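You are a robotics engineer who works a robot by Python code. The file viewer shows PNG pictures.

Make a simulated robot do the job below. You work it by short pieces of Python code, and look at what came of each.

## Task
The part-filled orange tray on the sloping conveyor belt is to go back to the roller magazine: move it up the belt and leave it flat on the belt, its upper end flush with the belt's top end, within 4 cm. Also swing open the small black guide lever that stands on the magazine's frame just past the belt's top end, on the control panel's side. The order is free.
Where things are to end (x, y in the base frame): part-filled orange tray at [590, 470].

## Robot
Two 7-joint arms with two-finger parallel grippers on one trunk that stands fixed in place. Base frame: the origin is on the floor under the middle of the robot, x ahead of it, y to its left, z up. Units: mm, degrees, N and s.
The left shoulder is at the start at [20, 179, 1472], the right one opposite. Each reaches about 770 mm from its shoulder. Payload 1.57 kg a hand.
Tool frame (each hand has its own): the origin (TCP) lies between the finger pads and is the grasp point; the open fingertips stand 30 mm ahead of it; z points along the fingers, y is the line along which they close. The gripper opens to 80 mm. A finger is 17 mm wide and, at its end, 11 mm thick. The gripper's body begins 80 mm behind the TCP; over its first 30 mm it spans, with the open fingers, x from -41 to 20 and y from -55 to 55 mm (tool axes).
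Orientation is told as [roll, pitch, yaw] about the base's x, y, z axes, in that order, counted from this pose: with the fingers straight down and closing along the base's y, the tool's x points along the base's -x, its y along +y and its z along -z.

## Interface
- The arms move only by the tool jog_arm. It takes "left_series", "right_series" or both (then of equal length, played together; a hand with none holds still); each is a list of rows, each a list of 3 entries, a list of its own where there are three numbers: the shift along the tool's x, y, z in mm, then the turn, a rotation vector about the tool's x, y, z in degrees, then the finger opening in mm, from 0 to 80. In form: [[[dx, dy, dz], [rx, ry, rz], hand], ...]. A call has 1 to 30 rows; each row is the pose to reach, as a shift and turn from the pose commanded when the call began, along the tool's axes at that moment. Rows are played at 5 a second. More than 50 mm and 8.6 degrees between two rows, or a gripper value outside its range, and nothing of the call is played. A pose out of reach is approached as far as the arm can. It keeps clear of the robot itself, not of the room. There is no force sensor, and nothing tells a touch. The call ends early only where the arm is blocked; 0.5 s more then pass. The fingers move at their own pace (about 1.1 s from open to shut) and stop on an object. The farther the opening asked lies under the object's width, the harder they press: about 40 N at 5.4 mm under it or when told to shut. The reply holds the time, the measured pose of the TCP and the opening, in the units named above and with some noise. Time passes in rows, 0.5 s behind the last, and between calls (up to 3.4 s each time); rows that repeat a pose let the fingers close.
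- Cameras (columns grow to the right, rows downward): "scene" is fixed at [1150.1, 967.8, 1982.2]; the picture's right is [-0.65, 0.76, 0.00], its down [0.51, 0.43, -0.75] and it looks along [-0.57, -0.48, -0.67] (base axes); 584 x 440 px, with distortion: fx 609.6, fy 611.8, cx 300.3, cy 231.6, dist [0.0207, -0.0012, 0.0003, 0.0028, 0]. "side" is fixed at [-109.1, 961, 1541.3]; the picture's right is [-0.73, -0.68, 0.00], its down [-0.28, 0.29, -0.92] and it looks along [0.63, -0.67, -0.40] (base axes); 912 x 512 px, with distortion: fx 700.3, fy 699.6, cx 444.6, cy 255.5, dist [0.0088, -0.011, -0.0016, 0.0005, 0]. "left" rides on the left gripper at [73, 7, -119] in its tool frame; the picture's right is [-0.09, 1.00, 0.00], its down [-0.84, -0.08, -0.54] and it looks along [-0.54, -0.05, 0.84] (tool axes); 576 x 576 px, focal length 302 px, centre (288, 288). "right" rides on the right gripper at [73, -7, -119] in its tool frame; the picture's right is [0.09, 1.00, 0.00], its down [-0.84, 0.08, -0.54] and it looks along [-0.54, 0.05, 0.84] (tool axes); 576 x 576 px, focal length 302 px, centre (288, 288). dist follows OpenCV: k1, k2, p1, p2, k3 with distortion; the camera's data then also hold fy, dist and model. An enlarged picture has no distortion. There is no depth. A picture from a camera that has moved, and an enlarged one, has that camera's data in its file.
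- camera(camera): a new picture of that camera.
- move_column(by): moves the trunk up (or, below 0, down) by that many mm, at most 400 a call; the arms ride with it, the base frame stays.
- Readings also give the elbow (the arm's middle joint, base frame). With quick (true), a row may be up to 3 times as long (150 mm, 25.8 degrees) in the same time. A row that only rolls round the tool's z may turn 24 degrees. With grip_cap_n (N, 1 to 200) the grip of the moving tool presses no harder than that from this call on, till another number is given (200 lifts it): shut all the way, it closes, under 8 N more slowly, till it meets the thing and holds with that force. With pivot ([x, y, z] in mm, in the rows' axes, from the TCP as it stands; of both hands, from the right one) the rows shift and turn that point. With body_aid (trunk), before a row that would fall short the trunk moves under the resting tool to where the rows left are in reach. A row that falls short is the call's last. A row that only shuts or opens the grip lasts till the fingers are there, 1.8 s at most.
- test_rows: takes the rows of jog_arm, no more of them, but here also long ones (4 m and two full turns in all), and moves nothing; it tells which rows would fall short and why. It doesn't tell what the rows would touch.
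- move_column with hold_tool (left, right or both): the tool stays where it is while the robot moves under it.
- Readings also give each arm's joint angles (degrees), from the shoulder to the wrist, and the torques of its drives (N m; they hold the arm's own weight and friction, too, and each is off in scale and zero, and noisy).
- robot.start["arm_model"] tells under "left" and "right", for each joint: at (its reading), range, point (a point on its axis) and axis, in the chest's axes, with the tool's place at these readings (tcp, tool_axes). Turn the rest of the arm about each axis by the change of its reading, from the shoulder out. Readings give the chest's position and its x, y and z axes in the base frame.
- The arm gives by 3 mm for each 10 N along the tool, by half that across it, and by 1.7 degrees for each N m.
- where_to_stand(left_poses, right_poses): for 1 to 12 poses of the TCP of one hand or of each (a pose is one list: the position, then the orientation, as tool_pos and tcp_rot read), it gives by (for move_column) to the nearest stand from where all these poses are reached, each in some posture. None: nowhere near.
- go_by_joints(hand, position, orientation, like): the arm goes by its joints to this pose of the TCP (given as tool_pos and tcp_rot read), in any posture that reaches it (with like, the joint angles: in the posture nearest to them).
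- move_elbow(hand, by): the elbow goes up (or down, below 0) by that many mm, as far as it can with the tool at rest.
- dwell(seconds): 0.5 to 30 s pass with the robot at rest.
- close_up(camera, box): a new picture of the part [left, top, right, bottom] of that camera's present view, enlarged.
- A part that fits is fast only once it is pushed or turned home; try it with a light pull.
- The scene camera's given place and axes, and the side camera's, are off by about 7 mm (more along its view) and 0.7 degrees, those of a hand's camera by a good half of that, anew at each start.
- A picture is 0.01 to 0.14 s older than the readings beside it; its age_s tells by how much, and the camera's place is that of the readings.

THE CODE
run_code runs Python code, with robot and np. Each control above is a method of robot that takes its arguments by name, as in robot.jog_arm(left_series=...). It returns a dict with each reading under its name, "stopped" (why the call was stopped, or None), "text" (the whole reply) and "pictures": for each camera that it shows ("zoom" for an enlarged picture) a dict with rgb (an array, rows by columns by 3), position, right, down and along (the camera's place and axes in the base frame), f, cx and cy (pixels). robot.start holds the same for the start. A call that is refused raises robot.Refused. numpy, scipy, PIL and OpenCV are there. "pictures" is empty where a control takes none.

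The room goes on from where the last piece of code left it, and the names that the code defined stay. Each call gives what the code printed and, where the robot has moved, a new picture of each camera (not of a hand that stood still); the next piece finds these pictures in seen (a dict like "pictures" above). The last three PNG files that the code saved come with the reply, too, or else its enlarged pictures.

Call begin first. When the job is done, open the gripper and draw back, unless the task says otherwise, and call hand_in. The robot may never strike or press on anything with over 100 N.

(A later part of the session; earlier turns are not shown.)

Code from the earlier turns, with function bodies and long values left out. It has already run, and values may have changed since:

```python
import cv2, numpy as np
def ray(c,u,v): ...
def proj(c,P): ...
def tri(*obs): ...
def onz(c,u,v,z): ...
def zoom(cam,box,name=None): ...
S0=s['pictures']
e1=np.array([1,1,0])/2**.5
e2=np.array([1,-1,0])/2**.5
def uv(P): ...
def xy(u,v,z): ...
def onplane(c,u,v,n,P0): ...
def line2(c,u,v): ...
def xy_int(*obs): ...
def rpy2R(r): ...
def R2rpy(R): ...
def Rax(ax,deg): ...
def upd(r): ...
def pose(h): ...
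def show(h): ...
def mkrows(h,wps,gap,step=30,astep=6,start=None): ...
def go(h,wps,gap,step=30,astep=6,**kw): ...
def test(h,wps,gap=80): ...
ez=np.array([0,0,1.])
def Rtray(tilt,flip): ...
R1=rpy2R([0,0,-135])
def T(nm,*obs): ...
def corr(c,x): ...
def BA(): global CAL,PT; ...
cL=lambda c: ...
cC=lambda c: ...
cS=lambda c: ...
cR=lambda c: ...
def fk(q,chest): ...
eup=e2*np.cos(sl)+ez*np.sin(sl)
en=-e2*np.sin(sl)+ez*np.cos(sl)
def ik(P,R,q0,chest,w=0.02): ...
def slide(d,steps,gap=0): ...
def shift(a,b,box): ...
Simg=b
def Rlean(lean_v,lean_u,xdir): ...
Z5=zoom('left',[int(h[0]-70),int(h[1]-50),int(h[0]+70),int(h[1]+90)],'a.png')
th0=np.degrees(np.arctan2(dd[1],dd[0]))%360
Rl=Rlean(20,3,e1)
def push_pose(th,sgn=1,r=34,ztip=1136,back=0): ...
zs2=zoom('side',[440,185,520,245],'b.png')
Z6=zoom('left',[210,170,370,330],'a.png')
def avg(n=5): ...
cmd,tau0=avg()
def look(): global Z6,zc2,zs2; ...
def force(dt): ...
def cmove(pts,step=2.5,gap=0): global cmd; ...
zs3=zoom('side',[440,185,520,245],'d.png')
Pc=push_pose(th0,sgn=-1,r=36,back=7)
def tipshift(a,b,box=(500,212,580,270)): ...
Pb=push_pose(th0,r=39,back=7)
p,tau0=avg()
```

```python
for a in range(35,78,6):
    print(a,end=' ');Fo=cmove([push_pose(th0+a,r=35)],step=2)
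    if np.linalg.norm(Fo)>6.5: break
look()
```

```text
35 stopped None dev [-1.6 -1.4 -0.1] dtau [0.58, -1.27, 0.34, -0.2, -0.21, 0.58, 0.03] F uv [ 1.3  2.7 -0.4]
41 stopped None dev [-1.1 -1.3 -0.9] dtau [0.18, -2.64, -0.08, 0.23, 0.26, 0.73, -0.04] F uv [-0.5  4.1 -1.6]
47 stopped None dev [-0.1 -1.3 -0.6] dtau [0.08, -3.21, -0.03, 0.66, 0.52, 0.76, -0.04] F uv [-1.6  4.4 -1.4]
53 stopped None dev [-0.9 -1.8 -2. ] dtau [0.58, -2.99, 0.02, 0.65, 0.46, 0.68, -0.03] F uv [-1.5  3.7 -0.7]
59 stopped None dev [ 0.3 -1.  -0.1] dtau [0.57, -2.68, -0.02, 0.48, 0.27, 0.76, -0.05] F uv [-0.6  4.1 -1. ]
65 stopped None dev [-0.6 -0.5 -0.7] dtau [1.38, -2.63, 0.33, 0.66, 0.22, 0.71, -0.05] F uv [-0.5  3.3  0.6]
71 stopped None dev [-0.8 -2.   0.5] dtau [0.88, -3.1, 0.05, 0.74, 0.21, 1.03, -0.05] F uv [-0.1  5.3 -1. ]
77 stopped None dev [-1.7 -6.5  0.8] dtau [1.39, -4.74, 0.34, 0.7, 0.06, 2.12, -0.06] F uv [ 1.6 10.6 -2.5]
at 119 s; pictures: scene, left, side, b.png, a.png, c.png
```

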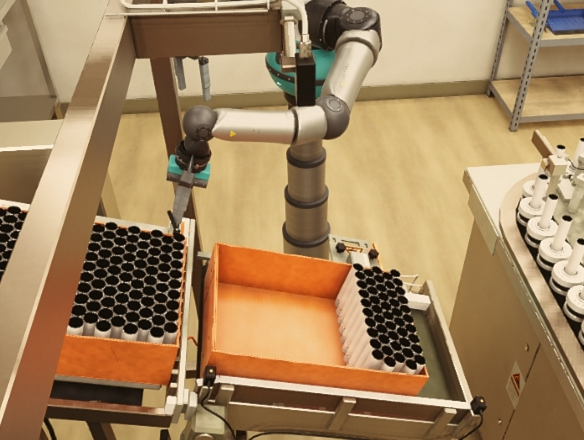

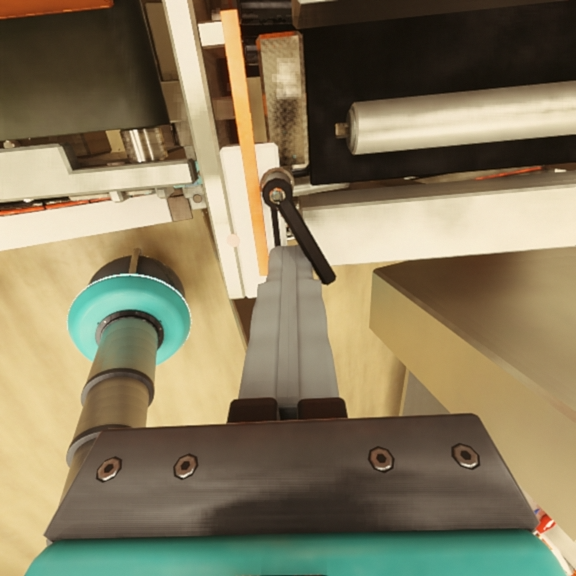

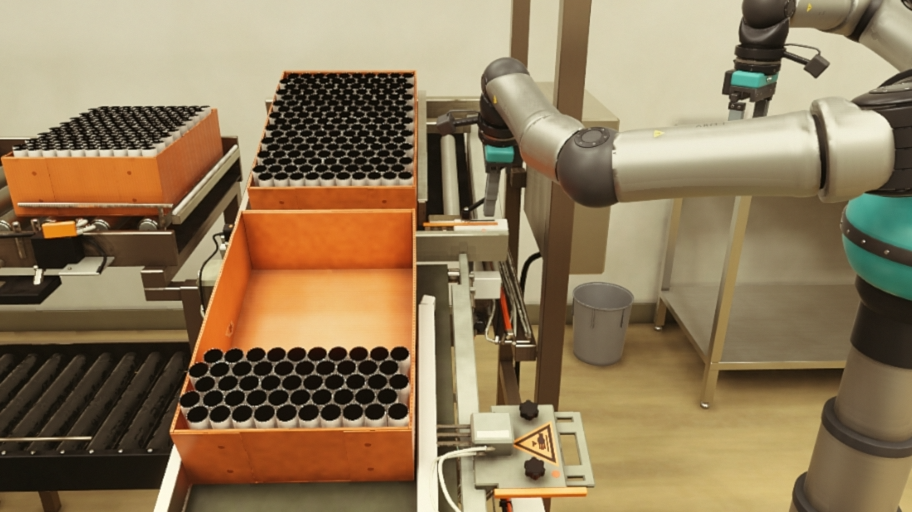

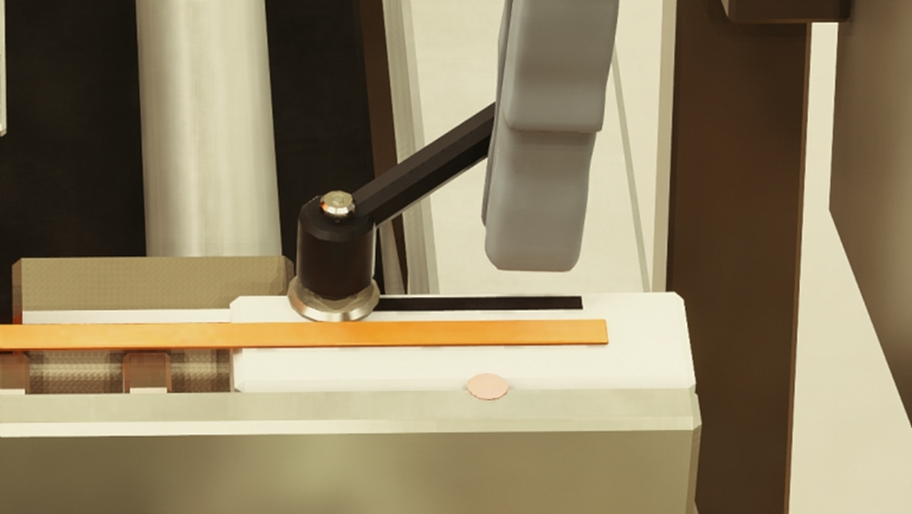

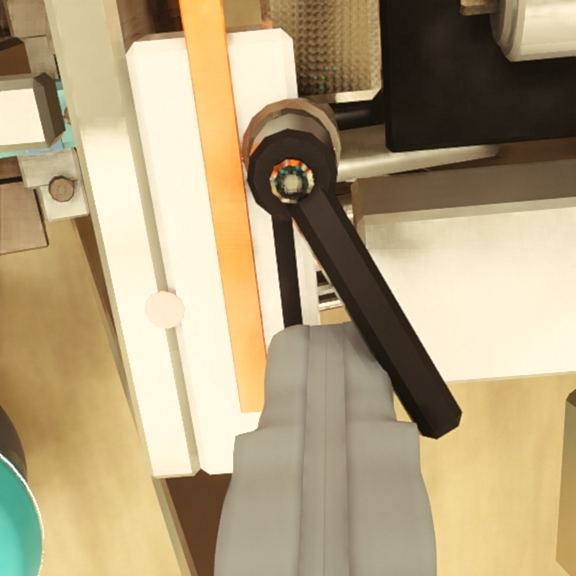

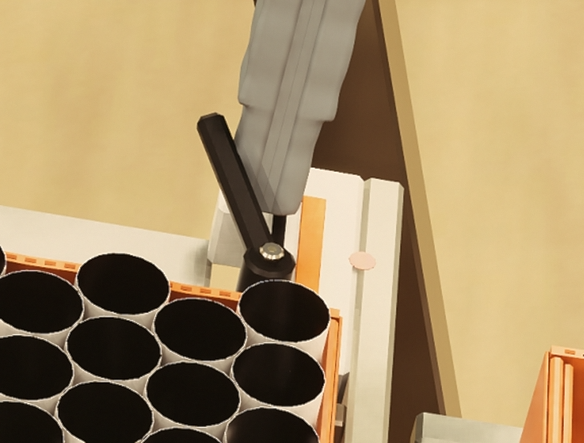

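```python
def ang(Z,hp,tp):
    h=onz(cL(Z),*hp,PT['hub'][2]);t=onz(cL(Z),*tp,PT['tip'][2]);d=t-h
    return np.degrees(np.arctan2(d[1],d[0]))%360,np.linalg.norm(d[:2])
print('now',ang(Z6,(291,182),(443,423)),'start',ang(Z5,(290,194),(176,448)))
def dark_c(z,box=(180,90,262,190)):
    l,t,rr,bb=box;m=z['rgb'][t:bb,l:rr].astype(int).sum(2)<150
    return np.argwhere(m).mean(0).round(2).tolist()
print(dark_c(zc2))
Fo=cmove([push_pose(th0+81,r=35)],step=1)
zc3=zoom('scene',[140,195,220,255]);print(dark_c(zc3))
Fo=cmove([push_pose(th0+66,r=35),push_pose(th0+50,r=35)],step=2)
look();print(dark_c(zc2))
```

```text
now (np.float64(251.96093308553074), np.float64(54.14263780834478)) start (np.float64(191.84735980665923), np.float64(46.69761520006446))
[62.83, 43.24]
stopped None dev [-2.1 -7.7  1. ] dtau [2.46, -5.23, 0.94, 0.69, -0.3, 3.13, -0.06] F uv [ 4.1 14.8 -2.5]
[62.52, 42.84]
stopped None dev [ 1.4  0.4 -1.8] dtau [0.81, -0.81, 0.1, 0.04, -0.02, 0.03, 0.0] F uv [ 0.  -0.1  0.7]
[63.02, 43.16]
at 125 s; pictures: scene, left, side, b.png, a.png, c.png
```

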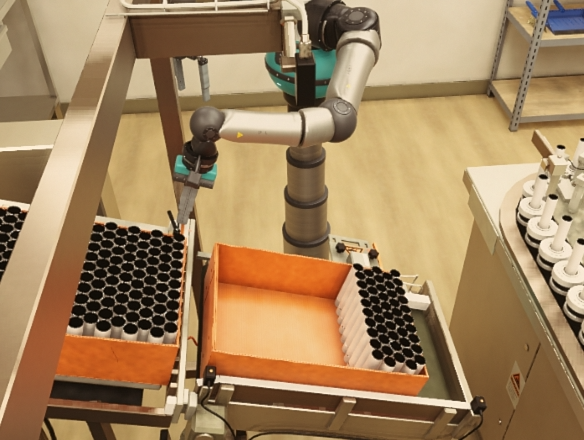

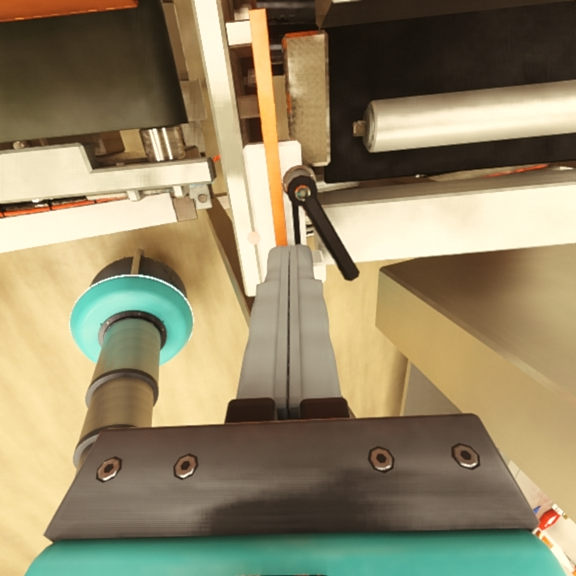

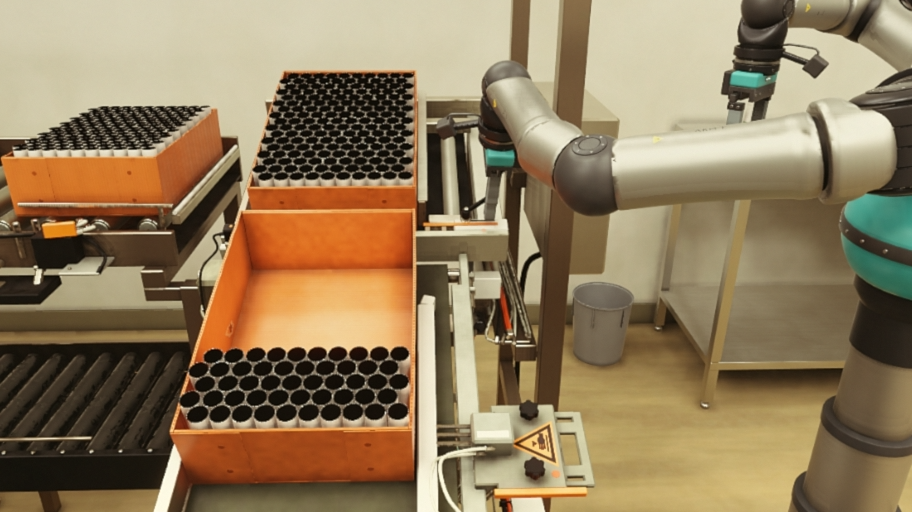

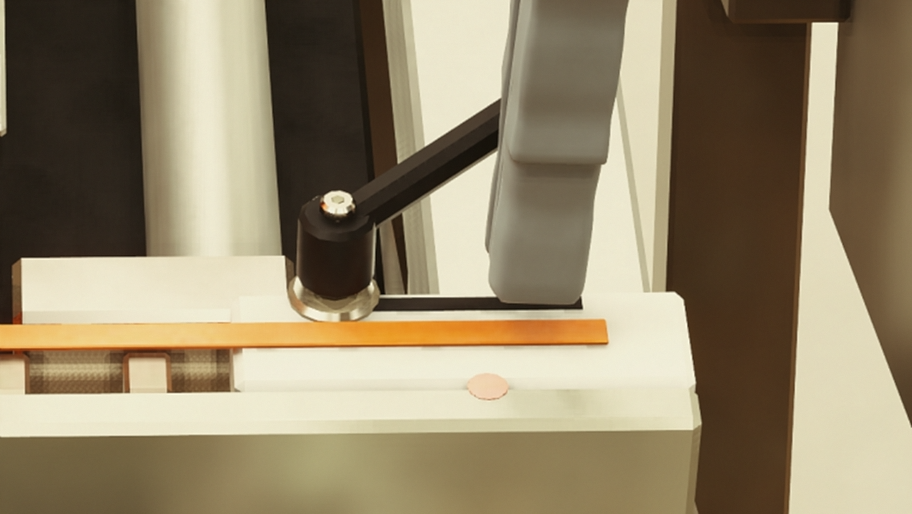

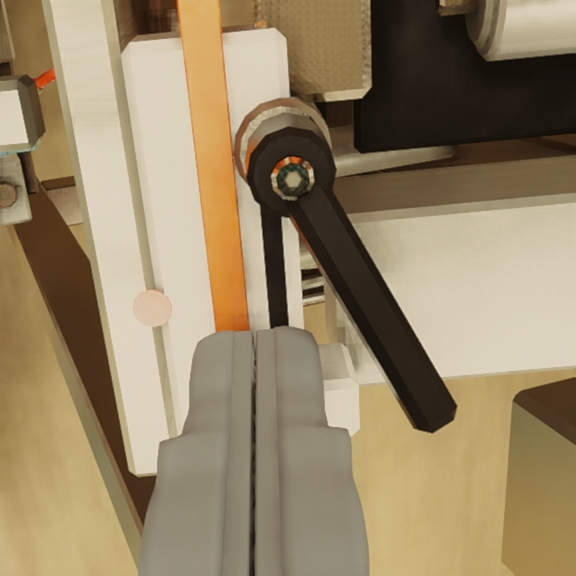

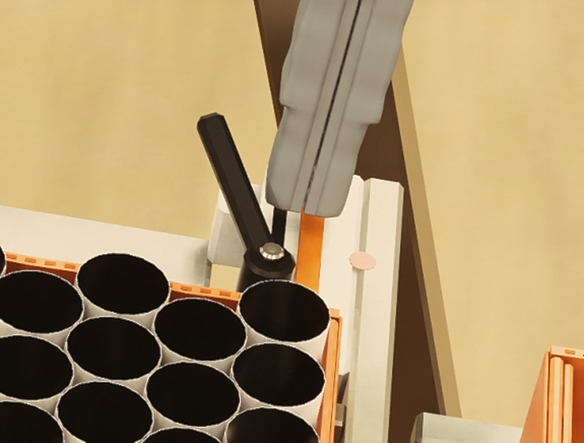

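```python
p,R=pose('left')
r=go('left',[(p-Rl[:,2]*60,Rl)],0,step=10)
Rv=Rax(e2,35)@R1
w=[(xy(540,205,1275),Rv)]
test('left',w)
r=go('left',w,80,step=20,astep=5,grip_cap_n=200)
r=upd(robot.dwell(seconds=1))
Zf=zoom('left',[220,150,420,350],'a.png')
zcf=zoom('scene',[160,200,460,420],'b.png')
zsf=zoom('side',[140,180,540,500],'c.png')
```

```text
left pos [ 546.4  149.4 1219.4] uv [ 492.   280.7 1219.4] rpy [20.2, 2.7, -133.7] gap 0.0 
  q [77.5, 35.1, -59.2, 78.3, 73.9, -90.0, -96.6] tau [14.84, 1.71, 4.46, 1.43, 0.22, 0.16, -0.01] elbow [269.6, 323.9, 1329.0] chest [-0.2, 0.4, 1371.7] stopped None
every row is in reach
left pos [ 527.3  236.9 1275.5] uv [ 540.4  205.3 1275.5] rpy [-0.2, 34.9, -135.2] gap 79.9 
  q [88.2, 39.1, -72.5, 92.3, 52.7, -107.9, -93.5] tau [13.47, 0.24, 4.54, -0.16, -0.31, -0.14, 0.06] elbow [262.2, 342.9, 1372.0] chest [-0.1, 0.2, 1371.7] stopped None
at 130 s; pictures: scene, left, side, a.png, b.png, c.png
```

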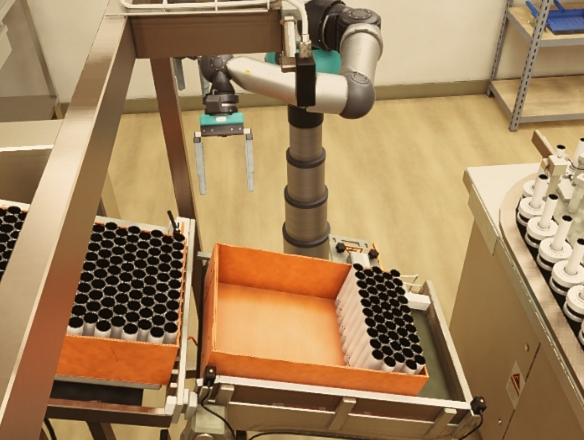

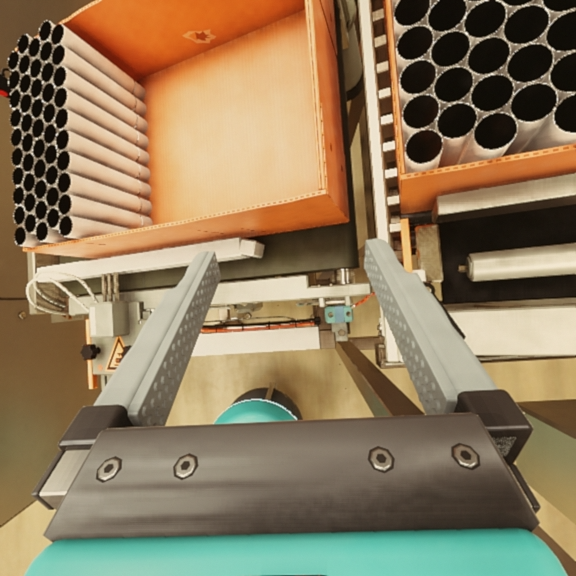

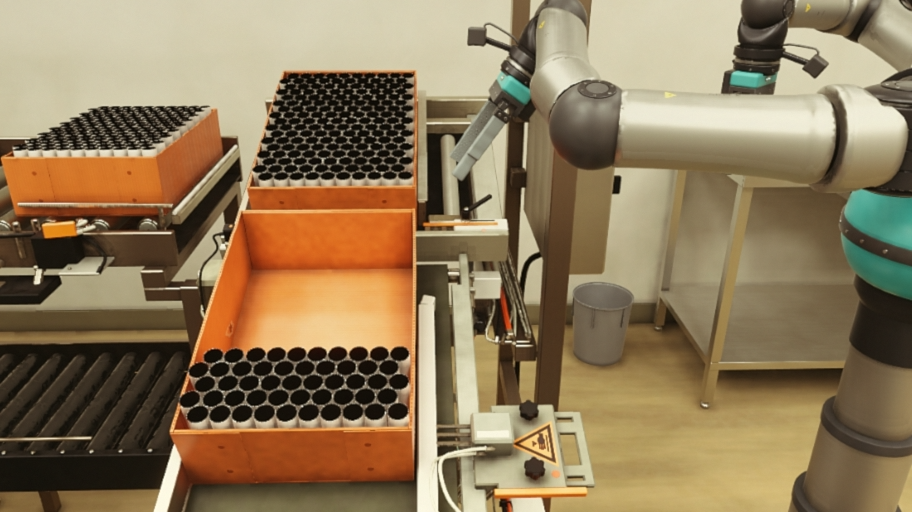

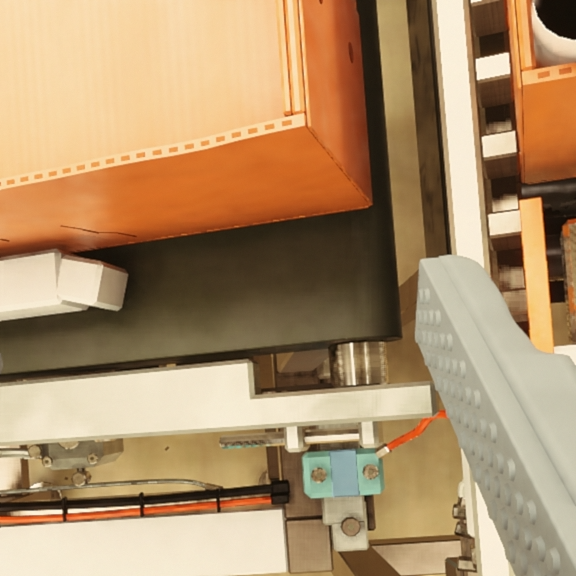

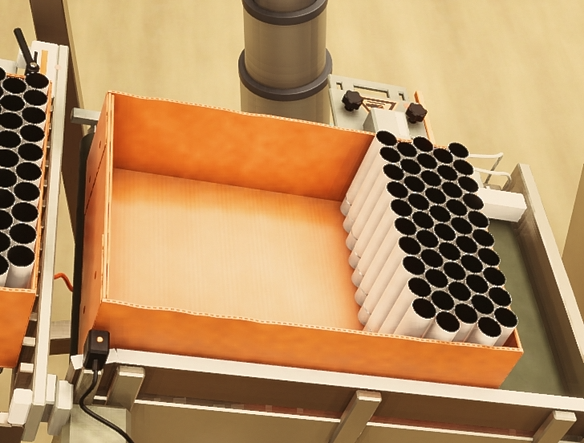

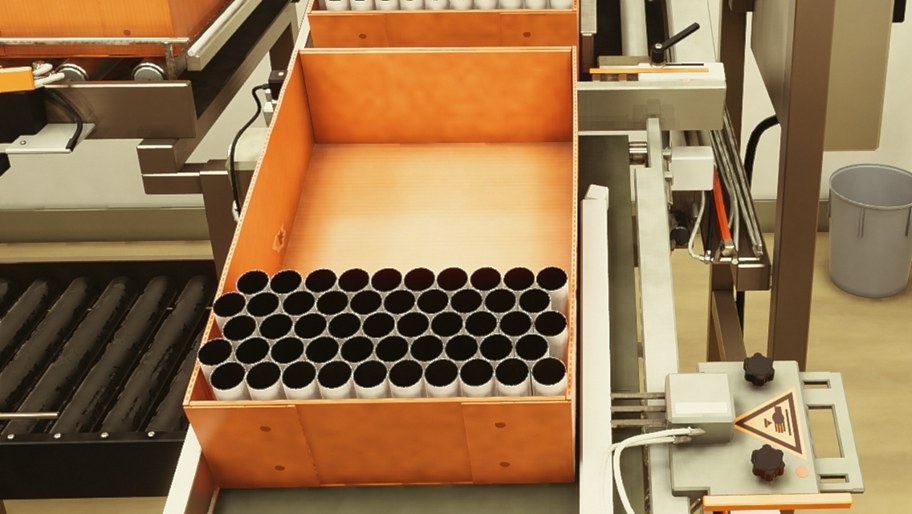

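```python
A2=T('A',(cL(Zf),305,124),(cC(zcf),108,92),(cS(zsf),576,46))
B2=T('B',(cC(zcf),102,301),(cS(zsf),298,48))
D2=T('D',(cC(zcf),523,351),(cS(zsf),183,405))
C2=onplane(cS(zsf),575,401,e1,A2);print(uv(C2))
top=(A2+B2+C2+D2)/4;print('rim centre',top,'mid',top-en*49,'bottom',top-en*98)
d=uv(B2-D2);print('slope',np.degrees(np.arctan2(d[2],d[1])))
Ab=onplane(cL(Zf),372,205,en,PT['Abot']);Eb=onplane(cL(Zf),401,338,en,PT['Abot']-en*12);print('tray end - belt end',(Ab-Eb)@eup)
w=[(xy(500,60,1300),Rv)]
test('left',w)
r=go('left',w,80,step=25)
r=upd(robot.dwell(seconds=5))
b=robot.camera(camera='side')['pictures']['side']['rgb'].astype(int)
print('tray',shift(Simg,b,(180,340,420,468)),'magazine tray',shift(S0['side']['rgb'].astype(int),b,(250,70,346,134)))
zz=zoom('scene',[140,195,220,255],'a.png');print(dark_c(zz))
```

```text
A uv [ 616.8  231.7 1178.8] xy [ 600.   272.3 1178.8] err [0.5 0.5 0.6]
B uv [ 874.6  231.5 1180.1] xy [ 782.1  454.7 1180.1] err [0.6 0.6]
D uv [ 876.9 -139.6 1064.7] xy [ 521.3  718.7 1064.7] err [0.1 0.1]
[ 616.8 -114.1 1041.8]
rim centre [ 564.7  490.6 1116.4] mid [ 575.5  479.9 1069.8] bottom [ 586.2  469.2 1023.2]
slope 17.270487315052932
tray end - belt end -5.3320430371757945
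every row is in reach
left pos [ 396.8  311.2 1299.5] uv [ 500.6   60.5 1299.5] rpy [0.3, 35.3, -134.7] gap 79.9 
  q [99.3, 67.1, -78.9, 124.8, 68.1, -109.7, -85.8] tau [8.9, 0.02, 4.45, -1.06, -0.31, -0.23, -0.02] elbow [157.3, 435.1, 1398.2] chest [-0.5, -0.5, 1371.5] stopped None
tray ((-0.023659651364113188, 0.006811455717269155), 0.9786753086062769) magazine tray ((-0.010900920053174445, 0.006692774495562048), 0.9944820706732571)
[63.0, 40.92]
at 137 s; pictures: scene, left, side, a.png
```

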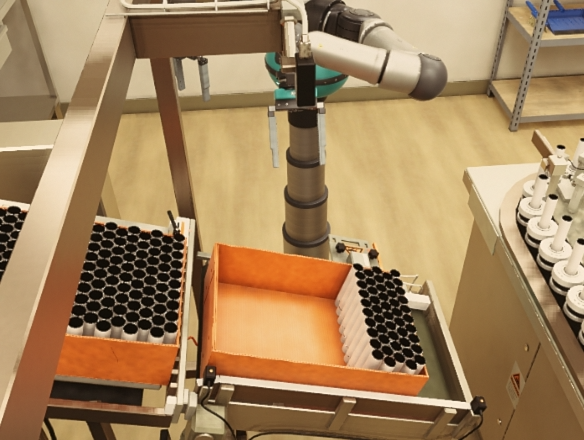

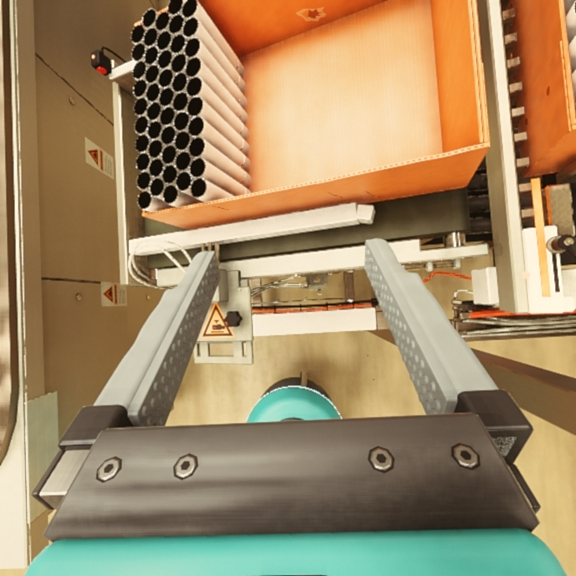

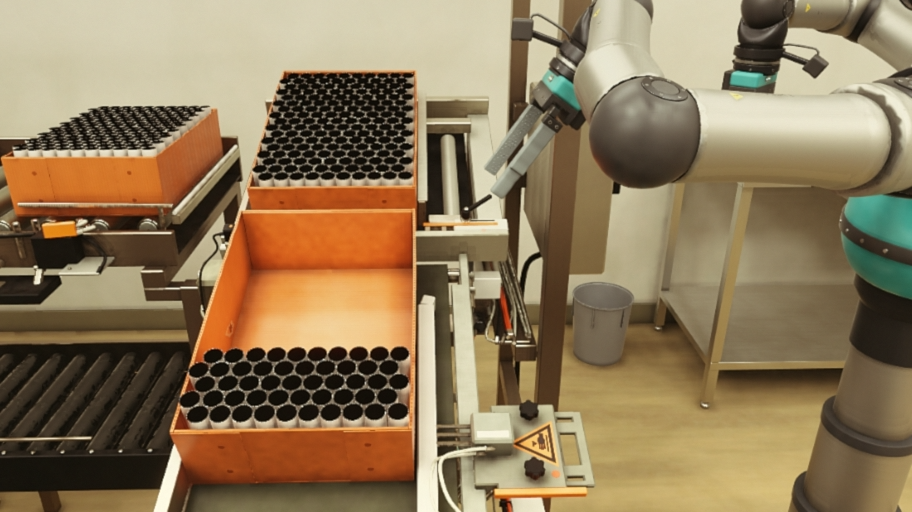

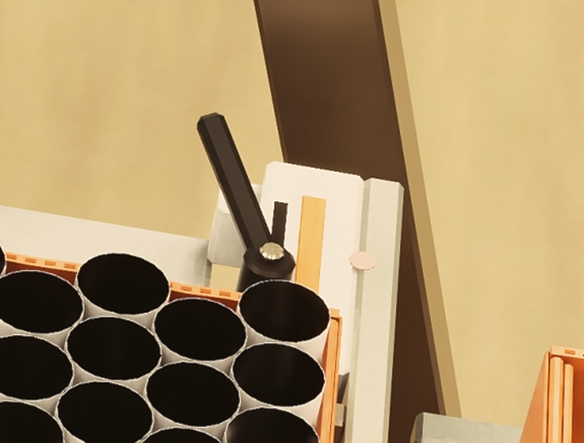

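Request:
hand_in()

```text
Handed in.
```

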